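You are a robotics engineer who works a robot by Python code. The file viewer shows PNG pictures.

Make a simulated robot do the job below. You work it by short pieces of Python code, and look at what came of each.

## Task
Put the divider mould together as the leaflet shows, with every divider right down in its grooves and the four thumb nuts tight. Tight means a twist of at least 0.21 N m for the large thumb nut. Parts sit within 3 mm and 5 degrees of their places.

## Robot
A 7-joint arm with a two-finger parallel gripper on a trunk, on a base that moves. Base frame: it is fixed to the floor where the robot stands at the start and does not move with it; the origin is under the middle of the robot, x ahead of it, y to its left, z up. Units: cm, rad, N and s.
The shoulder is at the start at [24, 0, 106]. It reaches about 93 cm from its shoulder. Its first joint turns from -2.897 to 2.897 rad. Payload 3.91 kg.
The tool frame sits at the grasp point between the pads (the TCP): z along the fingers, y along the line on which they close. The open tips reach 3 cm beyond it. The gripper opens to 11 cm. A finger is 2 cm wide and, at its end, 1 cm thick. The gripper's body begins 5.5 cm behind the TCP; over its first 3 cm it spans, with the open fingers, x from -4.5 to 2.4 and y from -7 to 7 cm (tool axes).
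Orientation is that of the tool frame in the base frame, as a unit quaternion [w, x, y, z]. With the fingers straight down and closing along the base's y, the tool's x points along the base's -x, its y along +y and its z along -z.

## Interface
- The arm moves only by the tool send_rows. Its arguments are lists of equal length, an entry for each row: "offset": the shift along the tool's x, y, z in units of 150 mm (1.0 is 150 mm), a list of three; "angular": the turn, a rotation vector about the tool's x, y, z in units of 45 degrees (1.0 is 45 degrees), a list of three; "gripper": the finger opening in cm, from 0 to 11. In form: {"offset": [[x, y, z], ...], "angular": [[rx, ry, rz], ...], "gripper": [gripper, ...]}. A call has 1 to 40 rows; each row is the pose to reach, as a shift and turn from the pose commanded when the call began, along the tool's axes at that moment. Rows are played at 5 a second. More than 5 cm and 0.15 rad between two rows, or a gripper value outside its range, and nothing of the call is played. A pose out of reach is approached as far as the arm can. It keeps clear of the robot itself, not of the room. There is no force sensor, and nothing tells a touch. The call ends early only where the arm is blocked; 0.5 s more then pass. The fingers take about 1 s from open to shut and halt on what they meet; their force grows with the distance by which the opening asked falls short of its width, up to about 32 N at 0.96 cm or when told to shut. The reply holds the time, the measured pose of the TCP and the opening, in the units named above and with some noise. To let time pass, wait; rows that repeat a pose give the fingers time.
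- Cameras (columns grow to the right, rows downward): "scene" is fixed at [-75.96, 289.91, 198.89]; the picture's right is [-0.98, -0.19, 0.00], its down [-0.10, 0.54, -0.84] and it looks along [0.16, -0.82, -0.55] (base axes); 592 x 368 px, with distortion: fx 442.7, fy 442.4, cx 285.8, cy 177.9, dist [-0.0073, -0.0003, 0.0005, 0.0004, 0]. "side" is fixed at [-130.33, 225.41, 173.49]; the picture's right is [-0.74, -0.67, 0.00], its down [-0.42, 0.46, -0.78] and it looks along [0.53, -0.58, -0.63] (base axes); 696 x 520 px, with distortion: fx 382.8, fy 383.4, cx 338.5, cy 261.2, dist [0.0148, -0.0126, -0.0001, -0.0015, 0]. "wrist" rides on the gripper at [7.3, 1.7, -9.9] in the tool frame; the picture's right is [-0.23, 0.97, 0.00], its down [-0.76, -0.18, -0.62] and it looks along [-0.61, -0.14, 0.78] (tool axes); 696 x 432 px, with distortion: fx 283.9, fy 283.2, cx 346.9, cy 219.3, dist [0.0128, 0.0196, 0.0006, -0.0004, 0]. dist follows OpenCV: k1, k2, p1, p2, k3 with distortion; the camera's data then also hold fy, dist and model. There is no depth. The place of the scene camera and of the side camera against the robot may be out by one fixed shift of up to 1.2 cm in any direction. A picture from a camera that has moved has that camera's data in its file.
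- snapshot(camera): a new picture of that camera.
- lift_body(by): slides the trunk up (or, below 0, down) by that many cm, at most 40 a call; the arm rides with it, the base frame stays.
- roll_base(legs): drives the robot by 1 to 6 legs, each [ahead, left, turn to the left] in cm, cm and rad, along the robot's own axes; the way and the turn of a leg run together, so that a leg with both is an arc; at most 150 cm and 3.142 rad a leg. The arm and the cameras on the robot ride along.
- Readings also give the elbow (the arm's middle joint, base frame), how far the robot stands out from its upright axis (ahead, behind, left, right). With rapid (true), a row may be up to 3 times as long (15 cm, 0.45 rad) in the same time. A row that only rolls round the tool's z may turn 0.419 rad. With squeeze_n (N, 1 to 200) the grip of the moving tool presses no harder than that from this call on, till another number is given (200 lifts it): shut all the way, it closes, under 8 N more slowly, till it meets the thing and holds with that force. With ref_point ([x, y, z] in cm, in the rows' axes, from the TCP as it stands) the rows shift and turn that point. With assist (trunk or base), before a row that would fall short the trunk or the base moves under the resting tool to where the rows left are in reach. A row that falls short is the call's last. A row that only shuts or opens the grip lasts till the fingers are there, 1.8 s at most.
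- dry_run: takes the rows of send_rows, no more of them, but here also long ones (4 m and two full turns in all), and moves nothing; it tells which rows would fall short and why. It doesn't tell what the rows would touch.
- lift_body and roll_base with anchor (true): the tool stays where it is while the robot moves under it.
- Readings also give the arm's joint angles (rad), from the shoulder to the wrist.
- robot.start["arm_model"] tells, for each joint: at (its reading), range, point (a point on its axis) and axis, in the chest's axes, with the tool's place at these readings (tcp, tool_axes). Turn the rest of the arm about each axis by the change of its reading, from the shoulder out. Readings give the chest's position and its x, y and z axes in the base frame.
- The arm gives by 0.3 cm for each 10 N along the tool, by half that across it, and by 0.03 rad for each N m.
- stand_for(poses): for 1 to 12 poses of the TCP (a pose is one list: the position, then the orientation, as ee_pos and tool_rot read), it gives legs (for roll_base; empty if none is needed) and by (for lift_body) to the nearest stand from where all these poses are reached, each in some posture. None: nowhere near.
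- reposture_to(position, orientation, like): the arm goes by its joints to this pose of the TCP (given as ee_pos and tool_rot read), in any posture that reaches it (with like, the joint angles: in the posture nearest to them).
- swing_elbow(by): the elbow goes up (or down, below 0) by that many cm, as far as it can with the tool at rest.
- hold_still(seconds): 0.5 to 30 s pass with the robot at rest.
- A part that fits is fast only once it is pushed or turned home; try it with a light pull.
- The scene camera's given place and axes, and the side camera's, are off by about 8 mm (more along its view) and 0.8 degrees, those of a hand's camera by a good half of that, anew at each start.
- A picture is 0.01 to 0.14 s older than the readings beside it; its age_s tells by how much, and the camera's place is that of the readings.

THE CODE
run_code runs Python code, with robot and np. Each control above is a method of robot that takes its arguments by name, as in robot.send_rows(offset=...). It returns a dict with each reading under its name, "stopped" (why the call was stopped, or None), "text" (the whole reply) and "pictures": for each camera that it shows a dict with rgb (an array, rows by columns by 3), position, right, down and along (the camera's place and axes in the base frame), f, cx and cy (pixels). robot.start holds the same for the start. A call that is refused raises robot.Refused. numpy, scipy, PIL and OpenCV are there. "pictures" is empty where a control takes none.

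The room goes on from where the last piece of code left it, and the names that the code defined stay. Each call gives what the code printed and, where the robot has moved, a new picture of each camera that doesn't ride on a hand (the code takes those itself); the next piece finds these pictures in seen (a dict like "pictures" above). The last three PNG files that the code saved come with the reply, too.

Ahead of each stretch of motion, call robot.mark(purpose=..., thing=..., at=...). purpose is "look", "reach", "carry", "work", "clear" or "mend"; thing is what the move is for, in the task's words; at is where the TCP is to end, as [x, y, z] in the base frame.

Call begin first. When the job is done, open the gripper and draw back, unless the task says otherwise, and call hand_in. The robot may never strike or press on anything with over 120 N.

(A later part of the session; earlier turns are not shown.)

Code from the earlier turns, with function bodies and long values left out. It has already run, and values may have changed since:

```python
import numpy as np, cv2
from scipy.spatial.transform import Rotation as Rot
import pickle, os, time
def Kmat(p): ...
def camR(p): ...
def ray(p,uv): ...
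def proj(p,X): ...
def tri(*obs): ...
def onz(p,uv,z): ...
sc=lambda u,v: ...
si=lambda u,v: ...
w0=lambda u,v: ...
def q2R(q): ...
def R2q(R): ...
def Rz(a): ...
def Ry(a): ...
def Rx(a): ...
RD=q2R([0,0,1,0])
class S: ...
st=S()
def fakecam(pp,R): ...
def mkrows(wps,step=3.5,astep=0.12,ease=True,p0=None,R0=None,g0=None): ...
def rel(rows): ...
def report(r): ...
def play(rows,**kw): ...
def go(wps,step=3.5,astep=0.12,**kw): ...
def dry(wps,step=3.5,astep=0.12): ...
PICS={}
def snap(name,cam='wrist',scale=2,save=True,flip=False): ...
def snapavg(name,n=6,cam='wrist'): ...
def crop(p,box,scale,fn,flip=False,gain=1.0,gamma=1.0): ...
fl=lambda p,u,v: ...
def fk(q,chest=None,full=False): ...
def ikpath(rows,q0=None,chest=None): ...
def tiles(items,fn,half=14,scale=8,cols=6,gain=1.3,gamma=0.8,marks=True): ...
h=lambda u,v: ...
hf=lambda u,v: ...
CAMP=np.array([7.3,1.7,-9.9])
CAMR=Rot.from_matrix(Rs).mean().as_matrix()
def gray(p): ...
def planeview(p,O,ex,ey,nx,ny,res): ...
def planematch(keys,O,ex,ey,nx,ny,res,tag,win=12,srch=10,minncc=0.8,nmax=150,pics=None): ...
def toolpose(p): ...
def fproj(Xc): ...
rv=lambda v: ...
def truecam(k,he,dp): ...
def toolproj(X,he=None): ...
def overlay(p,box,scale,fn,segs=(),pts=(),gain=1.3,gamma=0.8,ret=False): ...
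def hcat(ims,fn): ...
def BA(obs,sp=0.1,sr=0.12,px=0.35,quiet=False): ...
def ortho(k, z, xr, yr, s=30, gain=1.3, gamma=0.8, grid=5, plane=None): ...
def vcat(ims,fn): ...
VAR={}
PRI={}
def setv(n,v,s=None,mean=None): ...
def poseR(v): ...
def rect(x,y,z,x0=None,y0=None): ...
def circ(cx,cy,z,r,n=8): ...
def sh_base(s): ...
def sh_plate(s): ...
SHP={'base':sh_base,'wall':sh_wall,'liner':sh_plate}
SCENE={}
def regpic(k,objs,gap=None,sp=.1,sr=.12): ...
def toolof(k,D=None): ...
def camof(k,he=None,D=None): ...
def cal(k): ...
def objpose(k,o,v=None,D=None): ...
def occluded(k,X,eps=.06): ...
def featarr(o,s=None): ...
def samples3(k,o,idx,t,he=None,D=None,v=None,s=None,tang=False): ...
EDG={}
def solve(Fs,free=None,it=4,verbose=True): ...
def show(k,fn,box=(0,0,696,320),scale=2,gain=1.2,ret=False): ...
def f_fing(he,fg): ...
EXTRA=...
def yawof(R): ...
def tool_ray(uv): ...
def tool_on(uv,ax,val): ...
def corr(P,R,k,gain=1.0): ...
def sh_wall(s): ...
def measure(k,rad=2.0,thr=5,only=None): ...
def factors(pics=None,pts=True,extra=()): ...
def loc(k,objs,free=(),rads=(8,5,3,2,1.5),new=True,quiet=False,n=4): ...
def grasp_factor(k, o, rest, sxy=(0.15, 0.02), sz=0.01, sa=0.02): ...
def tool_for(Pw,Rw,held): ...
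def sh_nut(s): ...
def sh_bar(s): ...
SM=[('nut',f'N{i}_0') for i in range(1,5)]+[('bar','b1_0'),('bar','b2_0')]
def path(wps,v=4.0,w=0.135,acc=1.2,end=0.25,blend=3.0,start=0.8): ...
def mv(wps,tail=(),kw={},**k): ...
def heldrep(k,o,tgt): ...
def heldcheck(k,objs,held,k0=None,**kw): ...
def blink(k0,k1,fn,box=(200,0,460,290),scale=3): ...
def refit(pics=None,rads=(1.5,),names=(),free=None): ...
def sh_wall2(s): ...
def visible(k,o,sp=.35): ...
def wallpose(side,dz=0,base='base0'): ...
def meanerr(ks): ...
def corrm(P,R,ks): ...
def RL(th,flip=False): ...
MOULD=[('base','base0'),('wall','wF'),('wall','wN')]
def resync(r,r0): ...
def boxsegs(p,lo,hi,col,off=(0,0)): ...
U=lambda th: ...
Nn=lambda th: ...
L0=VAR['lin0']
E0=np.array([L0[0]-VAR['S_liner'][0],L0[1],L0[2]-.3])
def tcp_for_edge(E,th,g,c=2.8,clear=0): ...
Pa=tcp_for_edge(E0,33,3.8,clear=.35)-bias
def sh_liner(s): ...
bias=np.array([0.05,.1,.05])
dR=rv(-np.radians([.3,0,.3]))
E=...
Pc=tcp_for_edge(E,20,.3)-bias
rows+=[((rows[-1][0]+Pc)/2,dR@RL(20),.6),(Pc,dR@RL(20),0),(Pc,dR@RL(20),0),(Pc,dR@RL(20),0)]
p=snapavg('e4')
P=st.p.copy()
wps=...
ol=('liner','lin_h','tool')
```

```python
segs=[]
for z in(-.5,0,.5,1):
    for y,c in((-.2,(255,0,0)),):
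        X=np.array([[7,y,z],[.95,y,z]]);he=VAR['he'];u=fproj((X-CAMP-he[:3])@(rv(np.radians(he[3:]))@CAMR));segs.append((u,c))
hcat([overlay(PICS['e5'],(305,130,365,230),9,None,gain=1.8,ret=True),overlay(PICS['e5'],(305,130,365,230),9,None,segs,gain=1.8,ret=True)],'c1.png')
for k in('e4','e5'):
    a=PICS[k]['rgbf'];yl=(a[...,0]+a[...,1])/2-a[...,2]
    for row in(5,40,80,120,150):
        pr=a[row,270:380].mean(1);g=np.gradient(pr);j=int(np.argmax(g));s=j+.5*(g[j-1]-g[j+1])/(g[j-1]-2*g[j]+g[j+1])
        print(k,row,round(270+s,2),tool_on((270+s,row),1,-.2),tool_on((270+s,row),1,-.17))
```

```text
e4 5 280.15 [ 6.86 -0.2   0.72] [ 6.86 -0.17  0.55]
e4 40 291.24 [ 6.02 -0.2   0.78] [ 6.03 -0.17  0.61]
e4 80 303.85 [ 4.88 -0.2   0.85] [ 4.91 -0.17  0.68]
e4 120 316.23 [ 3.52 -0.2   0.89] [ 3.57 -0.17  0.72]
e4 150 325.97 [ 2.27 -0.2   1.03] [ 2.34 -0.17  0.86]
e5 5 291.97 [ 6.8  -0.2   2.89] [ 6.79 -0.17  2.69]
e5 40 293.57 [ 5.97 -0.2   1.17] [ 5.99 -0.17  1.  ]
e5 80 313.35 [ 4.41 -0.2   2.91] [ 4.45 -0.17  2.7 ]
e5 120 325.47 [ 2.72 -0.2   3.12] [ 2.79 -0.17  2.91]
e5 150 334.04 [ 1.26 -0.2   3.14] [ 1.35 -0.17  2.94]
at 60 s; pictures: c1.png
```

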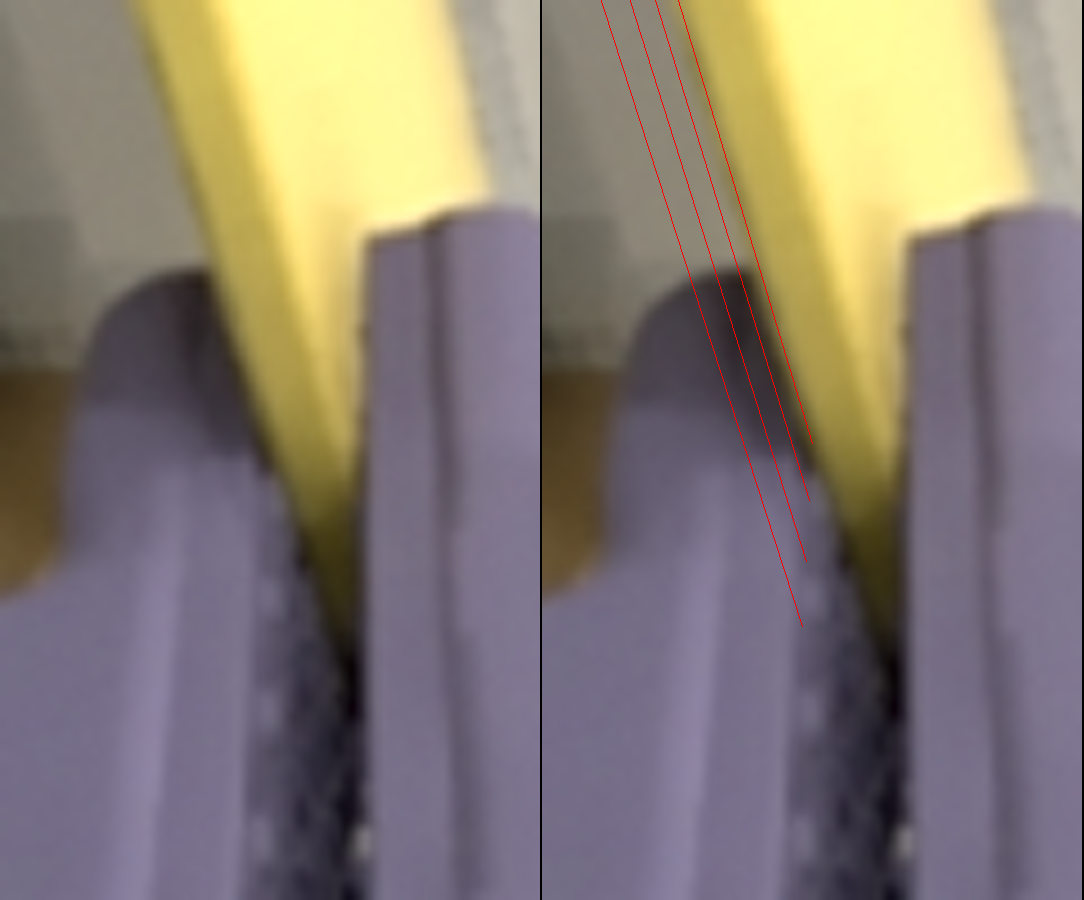

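```python
k='e5';SCENE.pop(k);[EDG.pop(q) for q in list(EDG) if q[0]==k]
refit(pics=['e0','e1'],names=['base0','wF','wN','he'])
myaw=(VAR['wF'][3]+VAR['wN'][3]-180)/2;MC=(VAR['wF'][:3]+VAR['wN'][:3])/2;print(MC,myaw)
RM=Rz(myaw);ZB=87.0
Ffoot=np.r_[(VAR['wF'][:3]-RM@[1,0,0])[:2],ZB];Ffoot[1]=MC[1]+8.5*np.radians(myaw)
ze=.6;LW=16.77
def tool_liner(a,hgt,ph):
    far=Ffoot+RM@np.array([-a,0,hgt]);return far+RM@(-(LW+ze)*U(ph)+.15*Nn(ph)),RM@RL(ph)
P,R=tool_liner(1.1,1.2,29);print(P)
mv([([84,-18.1,103],RL(20),0),([68,-15,104.5],RL(25),0),([56,12,105.5],RL(30),0),([P[0],P[1],104.5],R,0),(P,R,0,2)],v=3)
setv('lin_h',[0,.135,-(8.39+ze),90,0,90],[.05,.02,.3,1,1,2])
loc('e6',MOULD+SM+[ol],['lin_h']);show('e6','c1.png')
```

```text
base0 [59.405 23.368 86.896  0.34  -0.     0.   ] [0.025 0.025 0.052 0.051 0.001 0.001]
wF [68.858 23.321 92.54   0.255 -0.    -0.   ] [0.026 0.025 0.049 0.055 0.001 0.001]
wN [ 49.813  23.225  92.561 180.298   0.      0.   ] [0.028 0.029 0.05  0.056 0.001 0.001]
he [-0.505 -0.098  0.51  -0.475 -0.142  0.165] [0.023 0.013 0.048 0.03  0.032 0.051]
[59.33513126 23.27321148 92.55026513] 0.27683691962892
[51.6384144  23.23591373 96.75233606]
t 66.2 pos [51.71, 23.17, 96.92] err [ 0.07 -0.07  0.17] rot err deg [0.21 0.37 0.32] gap 0.37 q [0.744, 1.754, -1.58, 2.559, -2.503, 1.684, 0.251] elbow [38.79, -12.38, 112.29] chest z 105.79  
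e6 true-cmd [-0.032 -0.059  0.225] [0.29 0.23 0.25] | D [-0.26  0.03 -0.11 -0.07 -0.14  0.01] sd [0.01 0.   0.01 0.04 0.03 0.02]
   lin_h [-0.     0.151 -8.98  90.322  0.171 89.983] sd [0.05  0.017 0.159 0.483 0.853 0.086]
at 66 s; pictures: scene, side, c1.png
```

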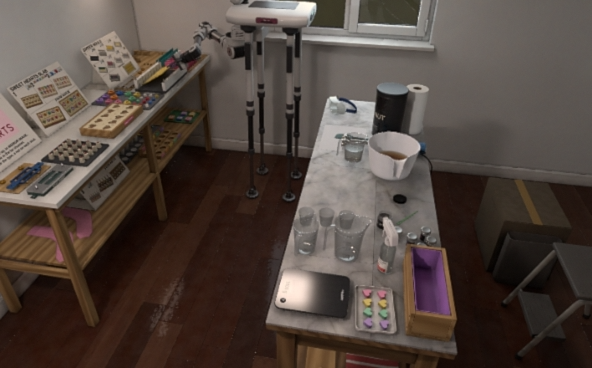

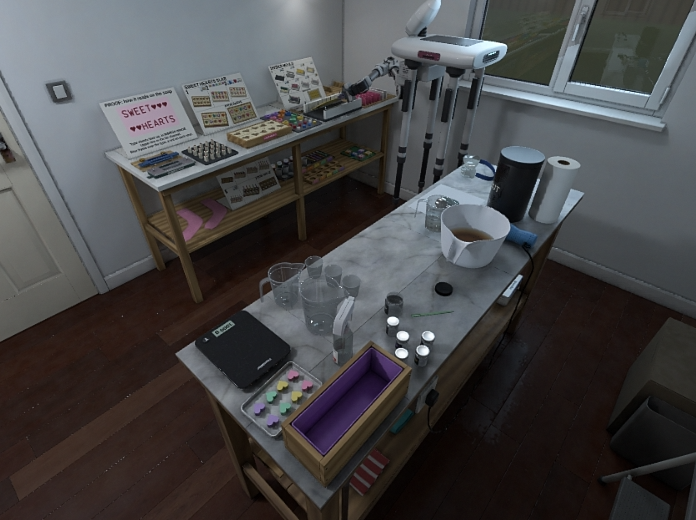

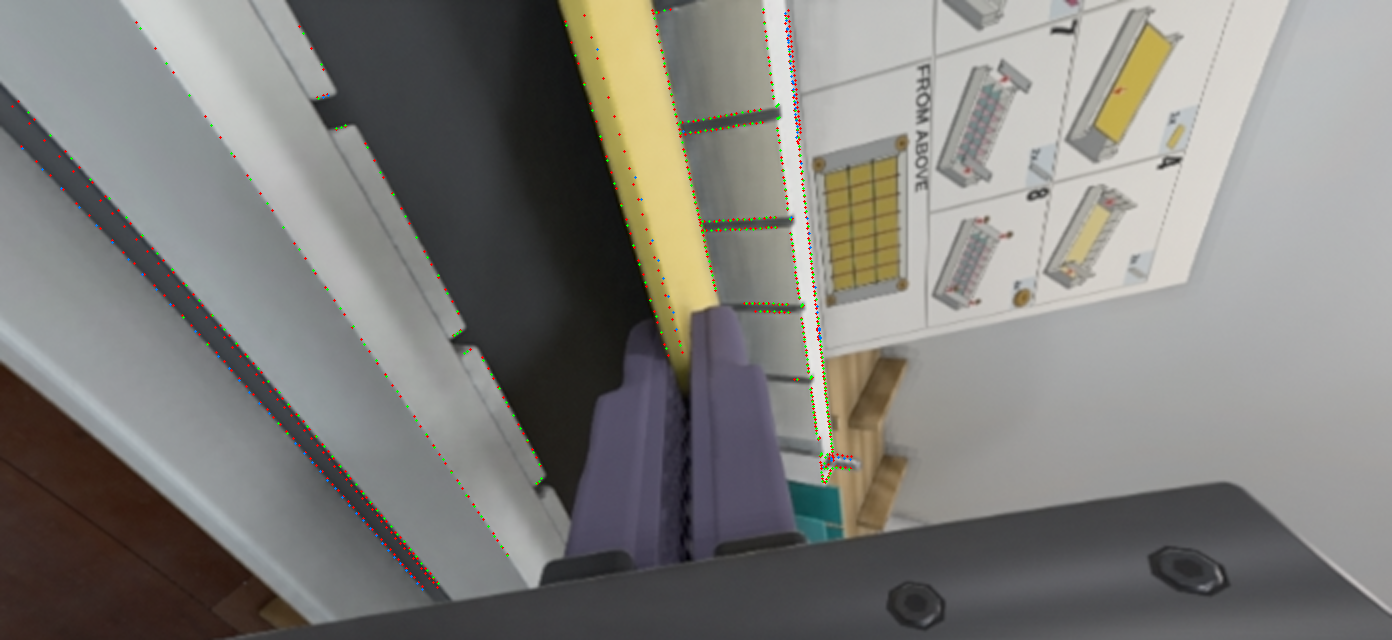

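```python
Pl,Rl=objpose('e6',ol);print('far edge now',(Pl+Rl@[8.39,0,-.3]).round(2),'foot',Ffoot.round(2),'rot',np.degrees(Rot.from_matrix(Rl@(RM@Ry(29)).T).as_rotvec()).round(2))
bias=np.array([-.05,-.05,.2]);dR=rv(-np.radians([.2,.1,.15]))
def edge_at(a,ph): return Ffoot+RM@(np.array([-a,0,0])-LW*U(ph))
def tool_edge(E,th,g,c): return E+RM@(-(3-c)*U(th)+g/2*Nn(th))-bias,dR@RM@RL(th)
P,R=tool_liner(.5,.05,29);rows=path([(P-bias,dR@R,0)],v=.6)
for g in(.7,1.2):rows.append((*tool_edge(edge_at(.5,29),29,g,2.4),g))
for t in np.linspace(0,1,9)[1:]:
    s=t*t*(3-2*t);g=1.2+2*min(1,1.4*t);rows.append((*tool_edge(edge_at(.5-.2*s,29-2*s),29+26*s,g,2.4-.6*s),g))
print(robot.dry_run(**rel(rows))['text'])
play(rows)
setv('lin1',[Ffoot[0]-.4-8.39*np.cos(np.radians(27))+.14,MC[1],ZB+8.39*np.sin(np.radians(27))+.27,myaw,0,27],[.5,.3,.3,.7,.2,2])
loc('e7',MOULD+[('liner','lin1')],['lin1'],rads=(10,6,3,2,1.5));show('e7','c1.png')
Pl,Rl=objpose('e7',('liner','lin1'));print('far edge',(Pl+Rl@[8.39,0,-.3]).round(2),'near',(Pl+Rl@[-8.39,0,-.3]).round(2))
```

```text
far edge now [66.69 23.37 88.37] foot [67.86 23.31 87.  ] rot [0.16 0.21 0.45]
every row is in reach
t 69.4 pos [53.28, 23.24, 96.4] err [-0.01 -0.05  0.09] rot err deg [ 0.23 -0.05  0.05] gap 3.25 q [0.752, 1.714, -1.398, 2.321, -1.963, 1.599, -0.007] elbow [38.6, -12.95, 111.54] chest z 105.8  
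e7 true-cmd [-0.053 -0.056  0.234] [ 0.12  0.11 -0.19] | D [-0.15  0.08 -0.06 -0.12  0.11 -0.29] sd [0.01 0.01 0.02 0.04 0.06 0.02]
   lin1 [60.097 23.273 90.917  1.427  0.011 28.279] sd [0.138 0.3   0.244 0.146 0.192 0.552]
far edge [67.34 23.45 86.68] near [52.57 23.08 94.63]
at 69 s; pictures: scene, side, c1.png
```

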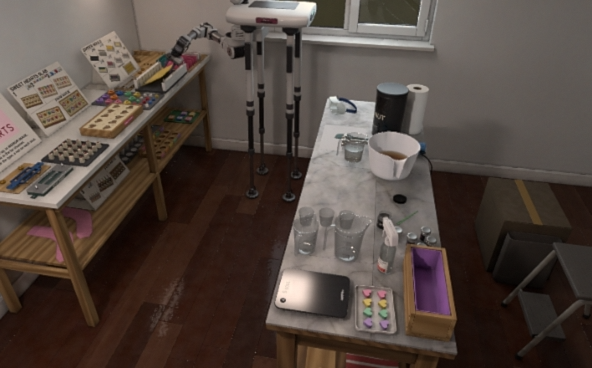

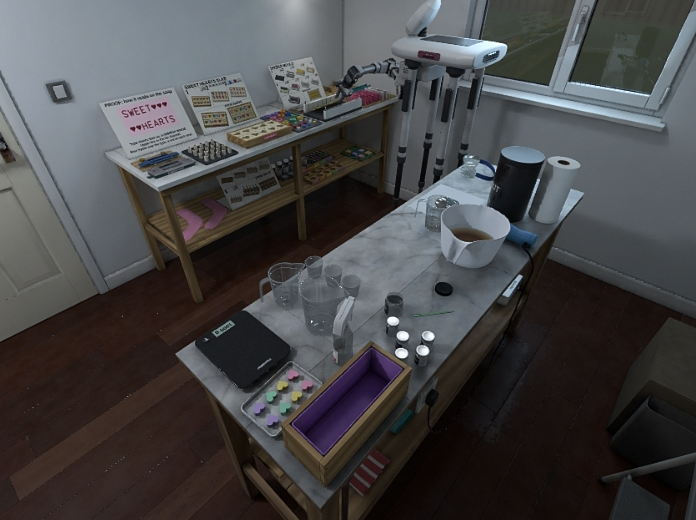

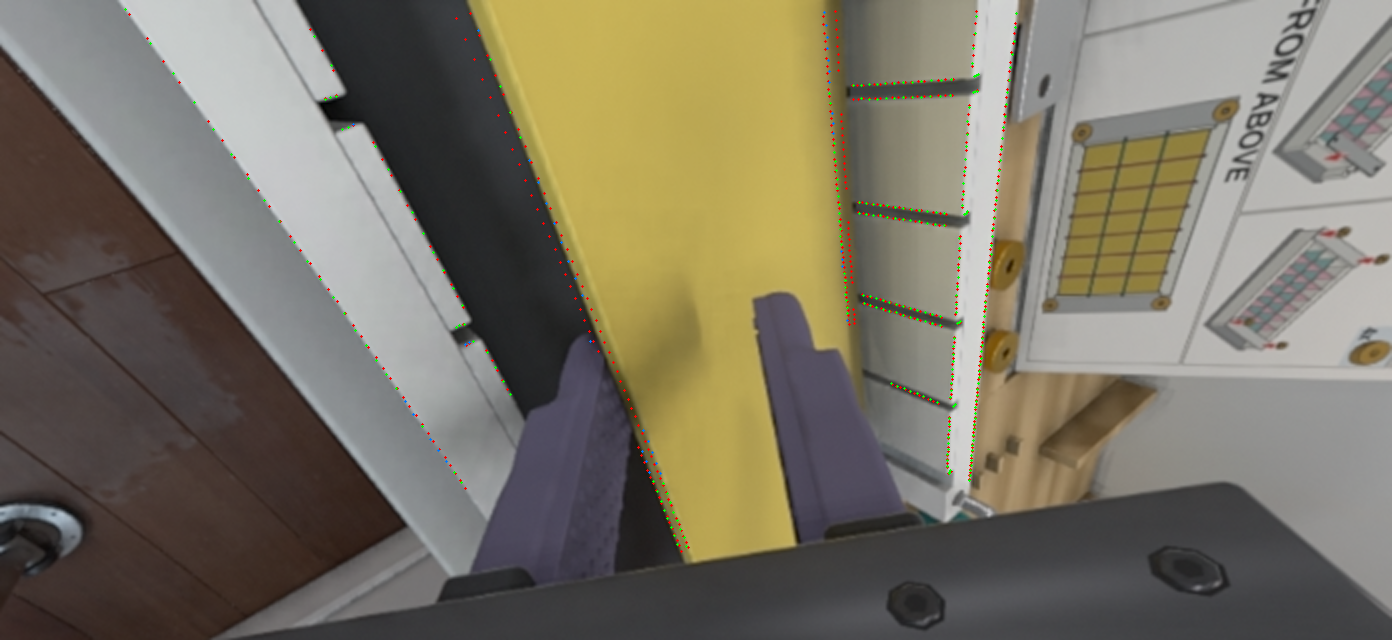

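```python
p=cal('e7')
hcat([overlay(p,(400,20,460,170),6,None,gain=1.4,ret=True),overlay(p,(225,0,355,285),3,None,gain=1.6,ret=True),overlay(p,(280,150,340,240),10,None,gain=1.8,ret=True)],'c1.png')
a=p['rgbf'];yl=(a[...,0]+a[...,1])/2-a[...,2]
for row in(20,70,120,160):
    pr=cv2.GaussianBlur(yl[row-2:row+3,400:450],(0,0),.7).mean(0);g=-np.gradient(pr);j=int(np.argmax(g));s=j+.5*(g[j-1]-g[j+1])/(g[j-1]-2*g[j]+g[j+1]);print('far',row,round(400+s,1),onz(p,(400+s,row),87.27))
for row in(5,60,120,240,270):
    pr=yl[row,220:360];g=np.gradient(pr);j=int(np.argmax(g));s=j+.5*(g[j-1]-g[j+1])/(g[j-1]-2*g[j]+g[j+1]);print('near',row,round(220+s,1),[onz(p,(220+s,row),z) for z in(94.2,94.6)])
Pt,Rt=toolof('e7');print('lower pad tip',(Pt+Rt@[0,-1.62,3]).round(2),'pad at TCP level',(Pt+Rt@[0,-1.62,0]).round(2))
```

```text
far 20 421.3 [67.94 27.1  87.27]
far 70 423.5 [67.92 23.77 87.27]
far 120 426.4 [67.93 19.65 87.27]
far 160 423.5 [67.24 15.95 87.27]
near 5 235.3 [array([52.79, 30.43, 94.2 ]), array([52.66, 30.41, 94.6 ])]
near 60 256.8 [array([52.8 , 28.93, 94.2 ]), array([52.67, 28.97, 94.6 ])]
near 120 280.1 [array([52.8 , 26.84, 94.2 ]), array([52.67, 26.96, 94.6 ])]
near 240 326.6 [array([52.83, 20.29, 94.2 ]), array([52.69, 20.64, 94.6 ])]
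near 270 338.0 [array([52.82, 17.85, 94.2 ]), array([52.69, 18.29, 94.6 ])]
lower pad tip [53.63 23.23 93.16] pad at TCP level [51.91 23.24 95.62]
at 69 s; pictures: c1.png
```

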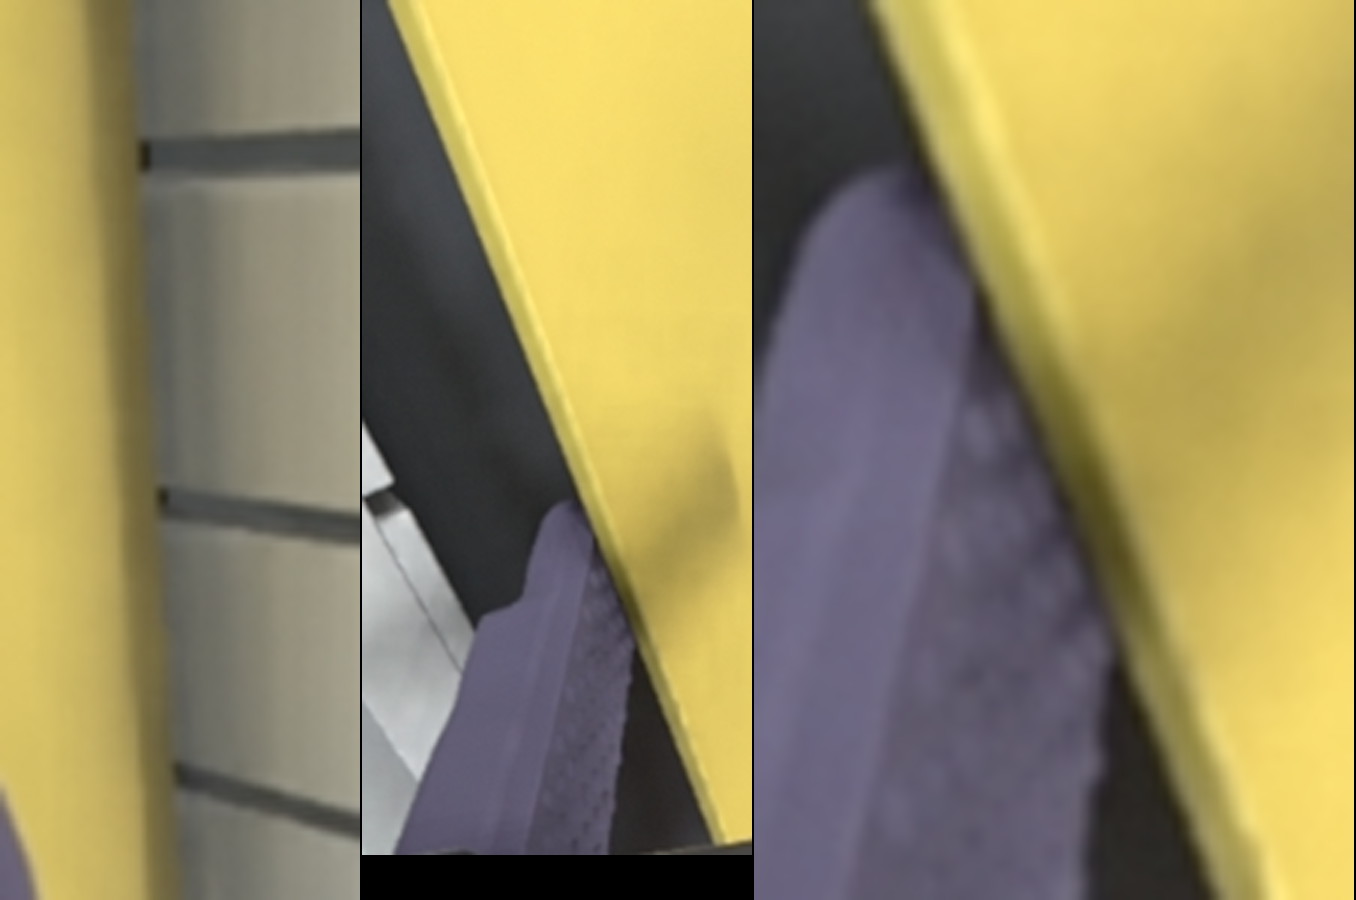

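```python
rows=[]
for t in np.linspace(0,1,8)[1:]:
    s=t*t*(3-2*t);rows.append((*tool_edge(edge_at(.14,26.4-5.2*s),55+5*s,3.2,1.6-.9*s),3.2))
for c in(.45,.2,-.1,-.5,-1.3):rows.append((*tool_edge(edge_at(.14,21.2),60,3.2,c),3.2))
play(rows)
robot.mark(purpose='clear',thing='liner',at=[52,20,108])
mv([(st.p-4*U(60)+[0,0,1],None,3.2),([52,20,108],Ry(-10)@Rz(-45)@RD,3.2)])
setv('lin1',[MC[0],MC[1],87.3,myaw,0,0],[.3,.5,.1,.5,.001,.001])
loc('e8',MOULD+SM+[('liner','lin1')],['lin1']);show('e8','c1.png')
```

```text
t 72.2 pos [51.5, 23.13, 97.56] err [ 0.13 -0.15  0.17] rot err deg [-0.2  -0.06  0.1 ] gap 3.27 q [0.75, 1.726, -1.339, 2.316, -1.827, 1.637, -0.017] elbow [38.56, -12.8, 112.19] chest z 105.79  
t 74.7 pos [52.16, 19.91, 108.19] err [ 0.16 -0.09  0.19] rot err deg [0.11 0.13 0.27] gap 3.27 q [0.778, 1.869, -1.145, 1.965, -1.288, 1.773, -1.087] elbow [36.64, -12.69, 117.95] chest z 105.99  
e8 true-cmd [ 0.045 -0.104  0.226] [ 0.2 -0.2  0.1] | D [-0.15 -0.04 -0.14  0.03 -0.37 -0.09] sd [0.01 0.01 0.01 0.03 0.03 0.02]
   lin1 [59.424 23.184 87.309  0.303 -0.    -0.   ] sd [0.076 0.062 0.097 0.18  0.001 0.001]
at 75 s; pictures: scene, side, c1.png
```

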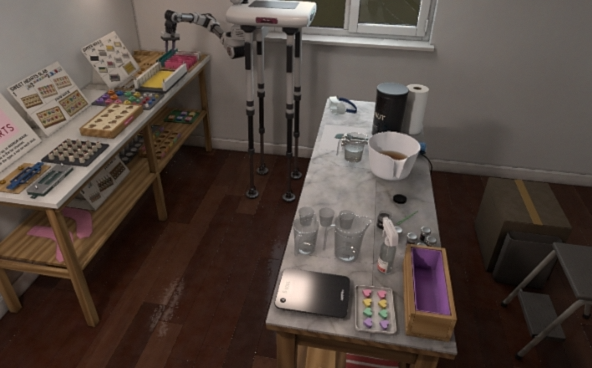

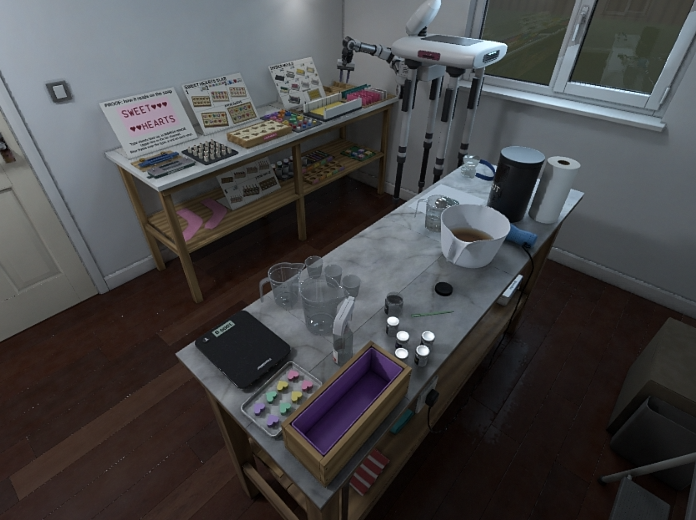

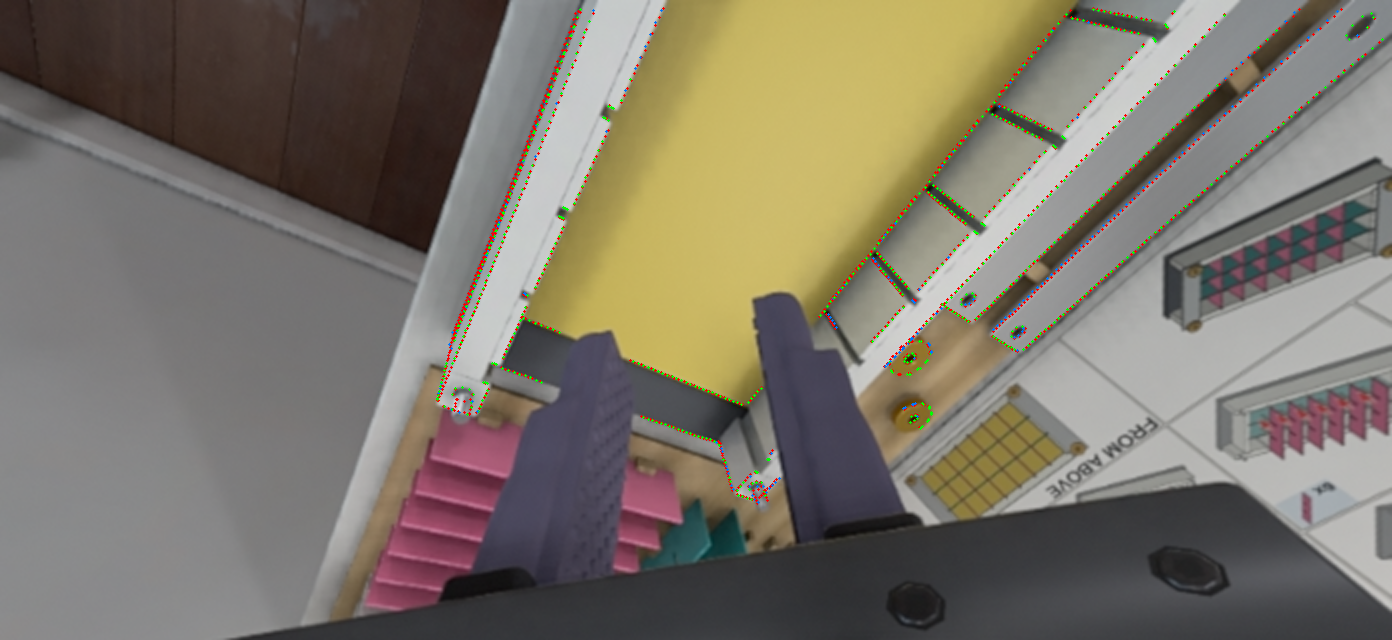

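```python
for k in('e7','e6'):
    SCENE.pop(k);[EDG.pop(q) for q in list(EDG) if q[0]==k]
def ortho2(k,z,xr,yr,s=30,**kw): return ortho(cal(k),z,xr,yr,s,**kw)
hcat([ortho2(k,91.1,(48,70),(-31,-20),42,gain=1.2) for k in('c3','c1','b2')],'c1.png')
vcat([ortho2(k,90.8,(69,78),(-36,0),38,gain=1.4) for k in('b2','c1','c3','a1')],'c2.png')
hcat([ortho2(k,90.8,(48,70),(-21,1),32,gain=1.4) for k in('b2','c1')],'c3.png')
```

```text
at 75 s; pictures: c1.png, c2.png, c3.png
```

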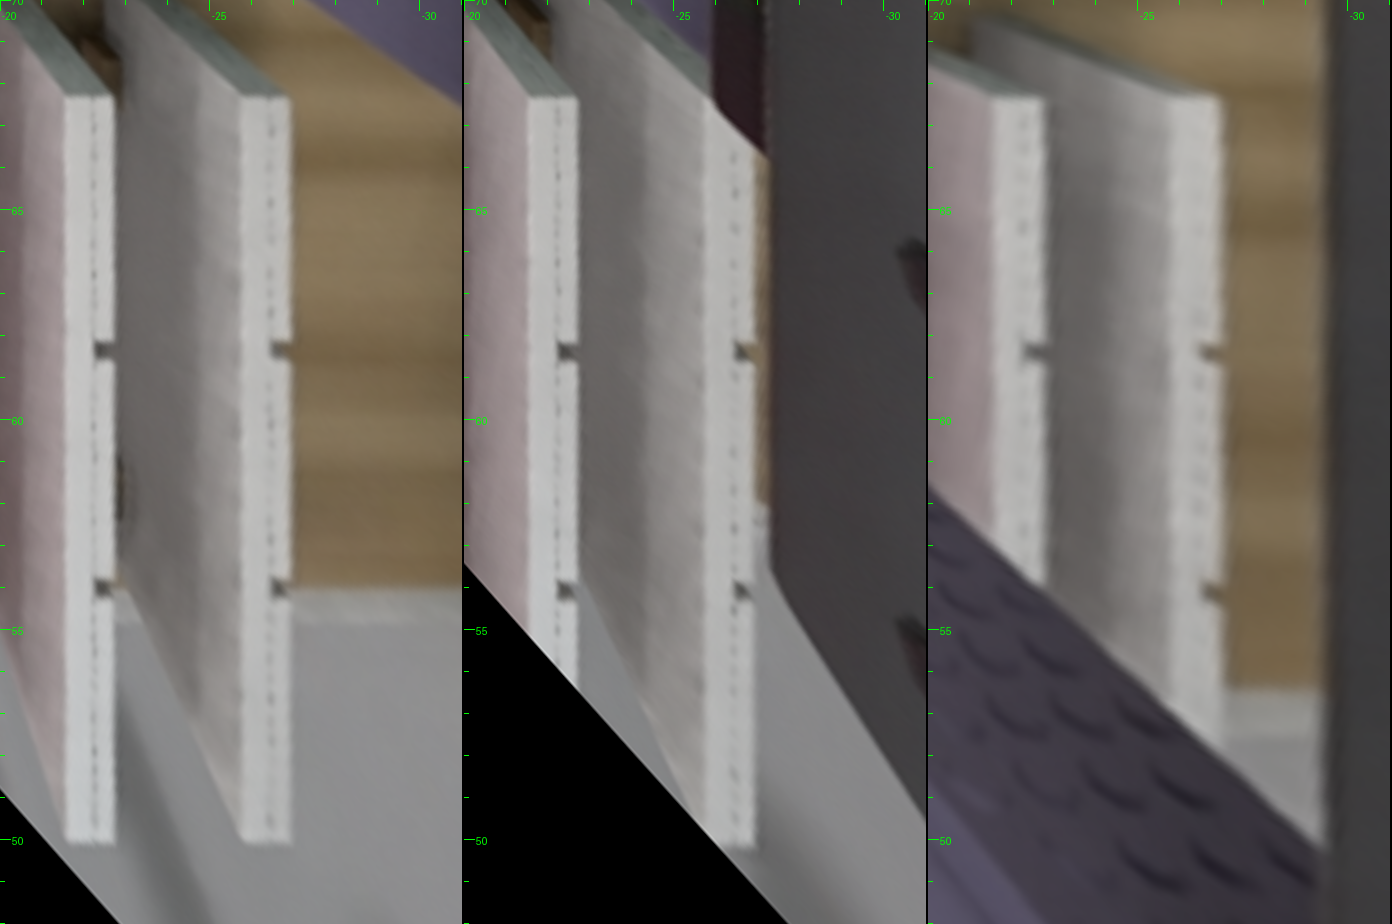

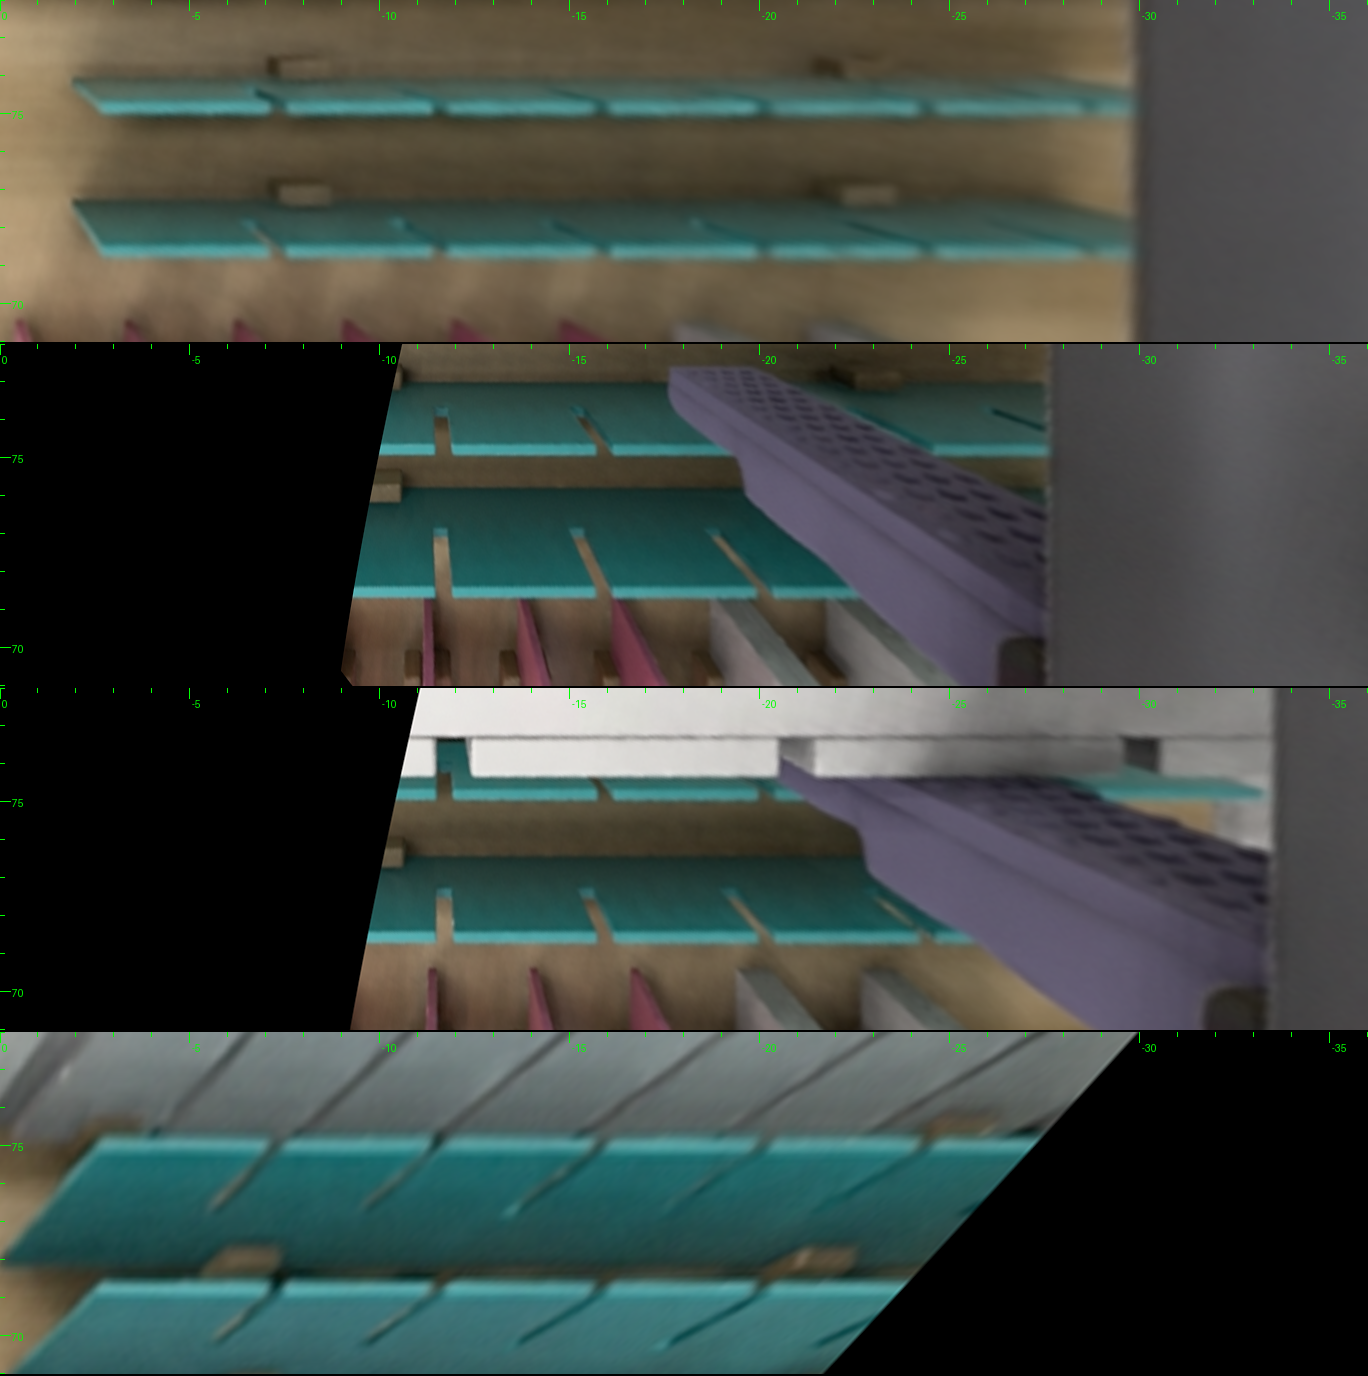

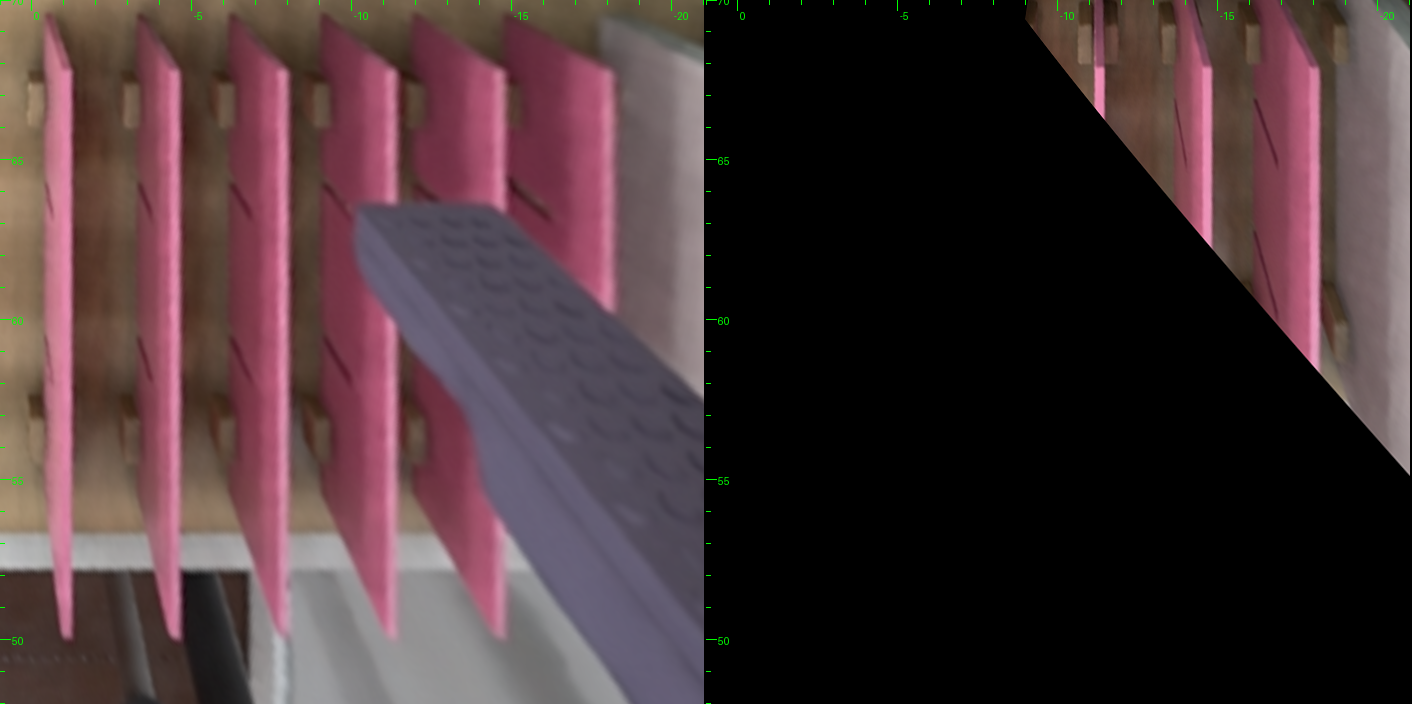

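```python
def sh_end(s):
    t,hl,H,gy,gw,gd=s;F=[((t,-hl,0),(t,hl,0),0,0),((t,-hl,-H),(t,hl,-H),0,0)]
    for a,b in((-hl,-gy-.3),(-gy+.3,gy-.3),(gy+.3,hl)):F+=[((-t,a,0),(-t,b,0),0,0),((-t,a,-H),(-t,b,-H),0,0)]
    for j in(-1,1):
        F.append(((-t,j*hl,0),(t,j*hl,0),0,0))
        for i in(-1,1):F.append(((i*t,j*hl,0),(i*t,j*hl,-H),0,0))
        y=j*gy;F.append(((-t+.15,y,0),(-t+gd-.1,y,0),0,1));F.append(((-t,y,-.3),(-t,y,-H+.5),0,6))
        for q in(-1,1):
            e=[(-t+.1,y+q*gw,0),(-t+gd-.1,y+q*gw,0)][::q];F.append((e[0],e[1],0,4));F.append(((-t,y+q*gw,-.3),(-t,y+q*gw,-H+.5),0,7))
    return F,[((-t,-hl,-H),(t,hl,0))]
def sh_teal(s):
    t,hl,H,pit,gw,gd=s;F=[];ys=[-hl-gw]+[(i-2.5)*pit for i in range(6)]+[hl+gw]
    for i in(-1,1):
        for a,b in zip(ys[:-1],ys[1:]):F.append(((i*t,a+gw,0),(i*t,b-gw,0),0,0))
        F.append(((i*t,-hl,-H),(i*t,hl,-H),0,0))
        for j in(-1,1):F.append(((i*t,j*hl,0),(i*t,j*hl,-H),0,0))
    for y in ys[1:-1]:
        for q in(-1,1):F.append(((-t*.6,y+q*gw,0),(t*.6,y+q*gw,0),0,3))
    return F,[((-t,-hl,-H),(t,hl,0))]
def sh_pink(s):
    t,hl,H,gy,gw,gd=s;F=[]
    for i in(-1,1):
        F.append(((i*t,-hl,0),(i*t,hl,0),0,0))
        for a,b in((-hl,-gy-.3),(-gy+.3,gy-.3),(gy+.3,hl)):F.append(((i*t,a,-H),(i*t,b,-H),0,0))
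        for j in(-1,1):F.append(((i*t,j*hl,0),(i*t,j*hl,-H),0,0))
    for j in(-1,1):F.append(((-t*.6,j*hl,0),(t*.6,j*hl,0),0,3))
    return F,[((-t,-hl,-H),(t,hl,0))]
SHP.update(end=sh_end,teal=sh_teal,pink=sh_pink)
setv('S_end',[.6,8.9,5.48,2.84,.22,.5],[.03,.1,.03,.05,.03,.01]);setv('S_teal',[.15,15.38,5.2,4.291,.22,2.6],[.01,.1,.1,.01,.03,.01]);setv('S_pink',[.15,8.92,5.2,2.84,.22,2.6],[.01,.1,.1,.01,.01,.01])
lean=[.3,.3,.3,1,.02,.7]
setv('E1_0',[58.8,-22.15,91.1,90,0,0],lean);setv('E2_0',[58.8,-26.35,91.1,90,0,0],lean)
setv('T1_0',[71.4,-18.05,90.8,0,0,0],lean);setv('T2_0',[75.2,-18.05,90.8,0,0,0],lean)
for i in range(6):setv(f'K{i+1}_0',[58.92,-1.15-3.4*i,90.8,90,0,0],lean)
RE=[('end','E1_0'),('end','E2_0')];RT=[('teal','T1_0'),('teal','T2_0')];RK=[('pink',f'K{i+1}_0') for i in range(6)]
for a,b in[('E1_0','w1_0'),('E2_0','w1_0'),('T1_0','T2_0'),('T1_0','K1_0')]+[(f'K{i}_0',f'K{i+1}_0') for i in range(1,6)]:EXTRA.append(([a,b],lambda a,b:[a[2]-b[2]],.01,0))
ks=['w0','a1','b1','b2','c1','c2','c3','d2','e1','e8']
for k in ks:SCENE[k]=SCENE[k]+RE+RT+RK
t0=time.time();refit(pics=ks,rads=(3,1.5),names=['he','S_end','S_teal','S_pink','S_wall','base0','wF','wN','lin1']+[o[1] for o in RE+RT+RK]);print(time.time()-t0)
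vcat([show(k,None,ret=True) for k in('b2','c3')],'c1.png')
```

```text
he [-0.5   -0.111  0.497 -0.514 -0.147  0.143] [0.022 0.013 0.044 0.027 0.029 0.048]
S_end [0.581 8.883 5.472 2.845 0.22  0.5  ] [0.003 0.01  0.021 0.008 0.03  0.01 ]
S_teal [ 0.146 15.386  5.044  4.279  0.219  2.6  ] [0.001 0.016 0.018 0.004 0.002 0.01 ]
S_pink [0.134 8.912 5.029 2.84  0.22  2.6  ] [0.002 0.008 0.02  0.01  0.01  0.01 ]
S_wall [ 0.993 18.594  5.469 17.407  0.459  4.286 14.95  16.262  0.5    0.223] [0.001 0.016 0.007 0.014 0.004 0.004 0.014 0.015 0.01  0.001]
base0 [59.399 23.365 86.911  0.35  -0.    -0.   ] [0.024 0.024 0.045 0.047 0.001 0.001]
wF [68.865 23.327 92.553  0.284 -0.    -0.   ] [0.025 0.024 0.043 0.051 0.001 0.001]
wN [ 49.805  23.226  92.584 180.319  -0.      0.   ] [0.026 0.026 0.044 0.049 0.001 0.001]
lin1 [59.407 23.184 87.308  0.342 -0.     0.   ] [0.084 0.071 0.097 0.184 0.001 0.001]
E1_0 [ 58.823 -22.151  91.148  90.07   -0.004   0.328] [0.033 0.035 0.043 0.065 0.019 0.146]
E2_0 [ 58.829 -26.343  91.152  90.079   0.002   0.808] [0.036 0.038 0.043 0.073 0.019 0.205]
T1_0 [ 71.352 -18.109  90.689   0.06    0.009  -0.192] [0.029 0.033 0.043 0.052 0.018 0.139]
T2_0 [ 75.139 -18.108  90.673   0.03    0.001   0.291] [0.029 0.034 0.043 0.051 0.018 0.124]
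K1_0 [58.822 -1.162 90.694 90.102 -0.004  0.075] [0.023 0.025 0.043 0.066 0.02  0.153]
K2_0 [58.824 -4.559 90.696 90.109 -0.001 -0.458] [0.025 0.026 0.043 0.073 0.02  0.246]
K3_0 [58.835 -7.97  90.699 90.034  0.    -0.182] [0.026 0.028 0.043 0.083 0.02  0.211]
K4_0 [ 58.827 -11.361  90.701  90.081   0.001  -0.019] [0.027 0.029 0.043 0.061 0.019 0.088]
K5_0 [ 58.83  -14.759  90.703  90.201   0.002   0.172] [0.029 0.031 0.043 0.065 0.019 0.119]
K6_0 [ 58.856 -18.141  90.706  90.133   0.004   0.029] [0.031 0.033 0.043 0.065 0.019 0.171]
36.23449492454529
at 75 s; pictures: c1.png
```

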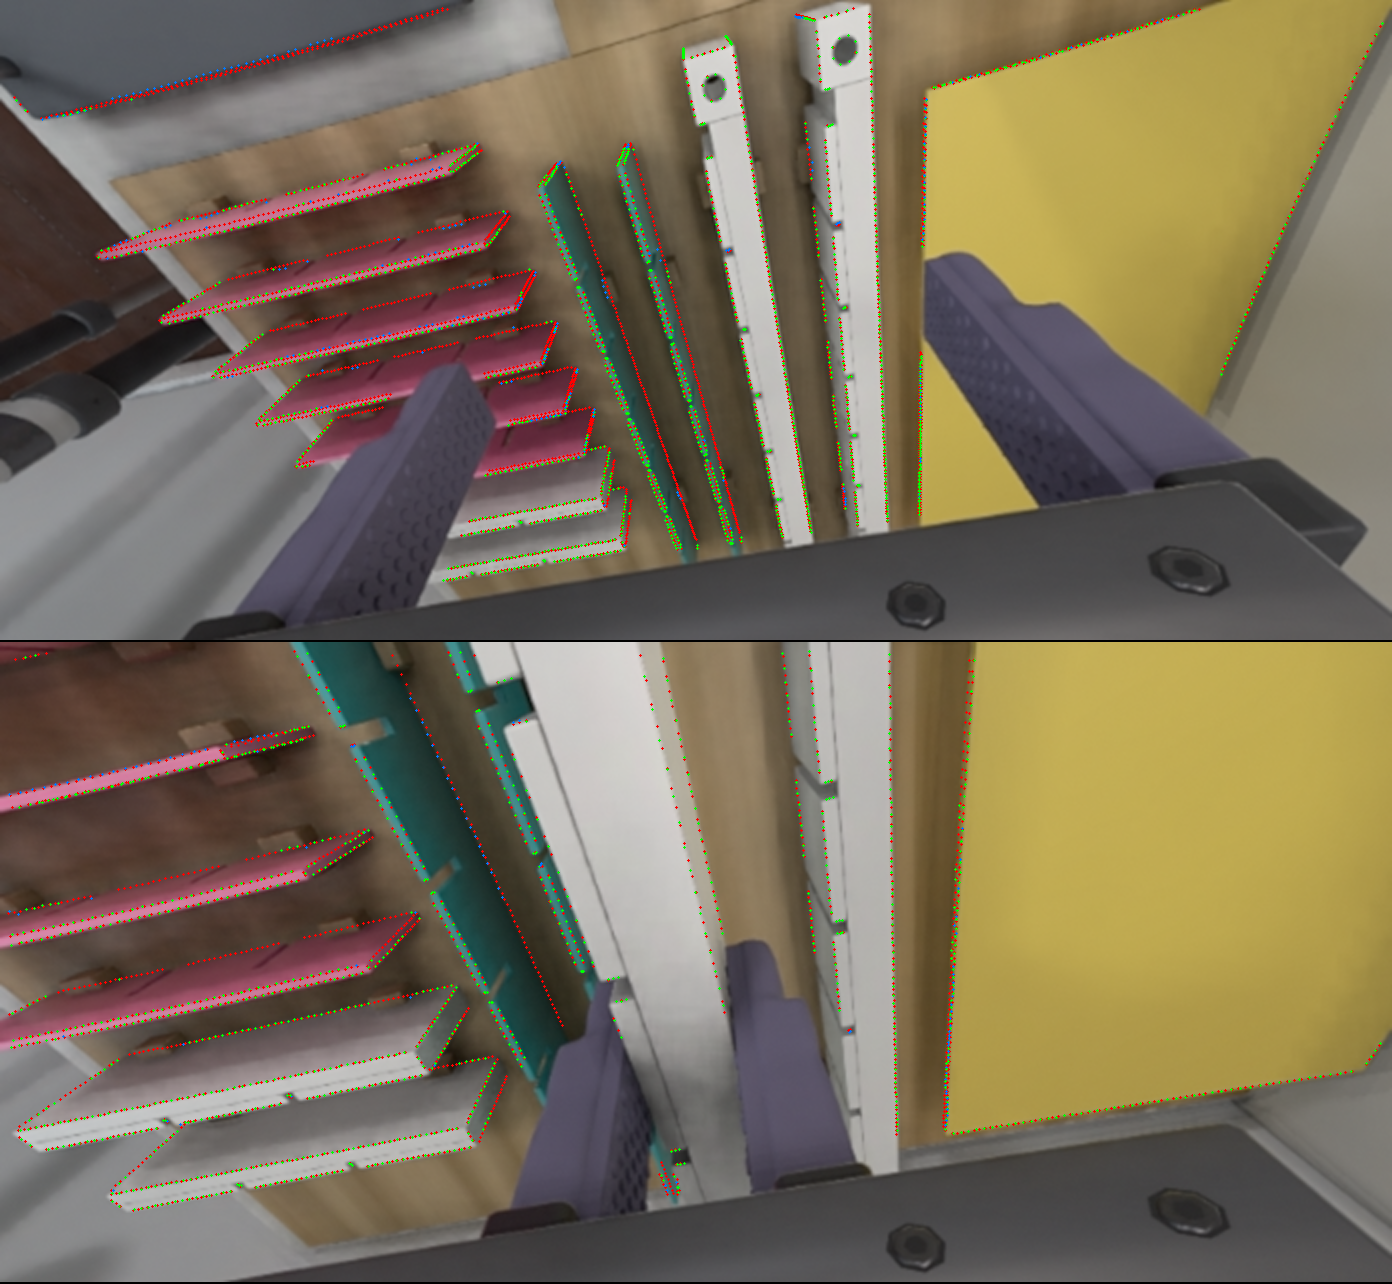

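```python
EXTRA.append((['lin1','wF'],lambda a,b:[a[2]-(b[2]-5.48+.3)],.01,0))
MOULD=[('base','base0'),('wall','wF'),('wall','wN'),('liner','lin1')]
def mframe(F='wF',N='wN'):
    a,b=VAR[F],VAR[N];return (a[:3]+b[:3])/2,(a[3]+b[3]-180)/2
R180=Rz(-179.9)@RD
robot.mark(purpose='reach',thing='first end wall',at=[58.8,-22.15,91.1])
e=VAR['E1_0']
mv([([58,8,104],Rz(-100)@RD,3)])
loc('f1',MOULD+SM+RK+RT+RE,['lin1']);show('f1','c1.png')
mc,my=mframe();print(mc,my,'liner centre off',VAR['lin1'][1]-mc[1])
ortho2('f1',87.37,(48,71),(3,12),45,gain=1.5).save('c2.png')
```

```text
t 77.4 pos [58.02, 7.93, 104.03] err [ 0.02 -0.07  0.03] rot err deg [ 0.07 -0.09  0.02] gap 3.08 q [0.948, 1.845, -1.311, 1.761, -1.248, 1.761, -0.518] elbow [33.23, -17.22, 116.39] chest z 105.99  
f1 true-cmd [ 0.105 -0.012  0.196] [-0.05 -0.01  0.03] | D [ 0.01  0.08  0.03 -0.16  0.09 -0.03] sd [0.01 0.01 0.01 0.03 0.04 0.01]
   lin1 [59.397 23.209 87.378  0.541 -0.     0.   ] sd [0.025 0.011 0.01  0.106 0.001 0.001]
[59.3348567  23.27642534 92.56841322] 0.3016926394478503 liner centre off -0.06706160963990726
at 77 s; pictures: scene, side, c1.png, c2.png
```

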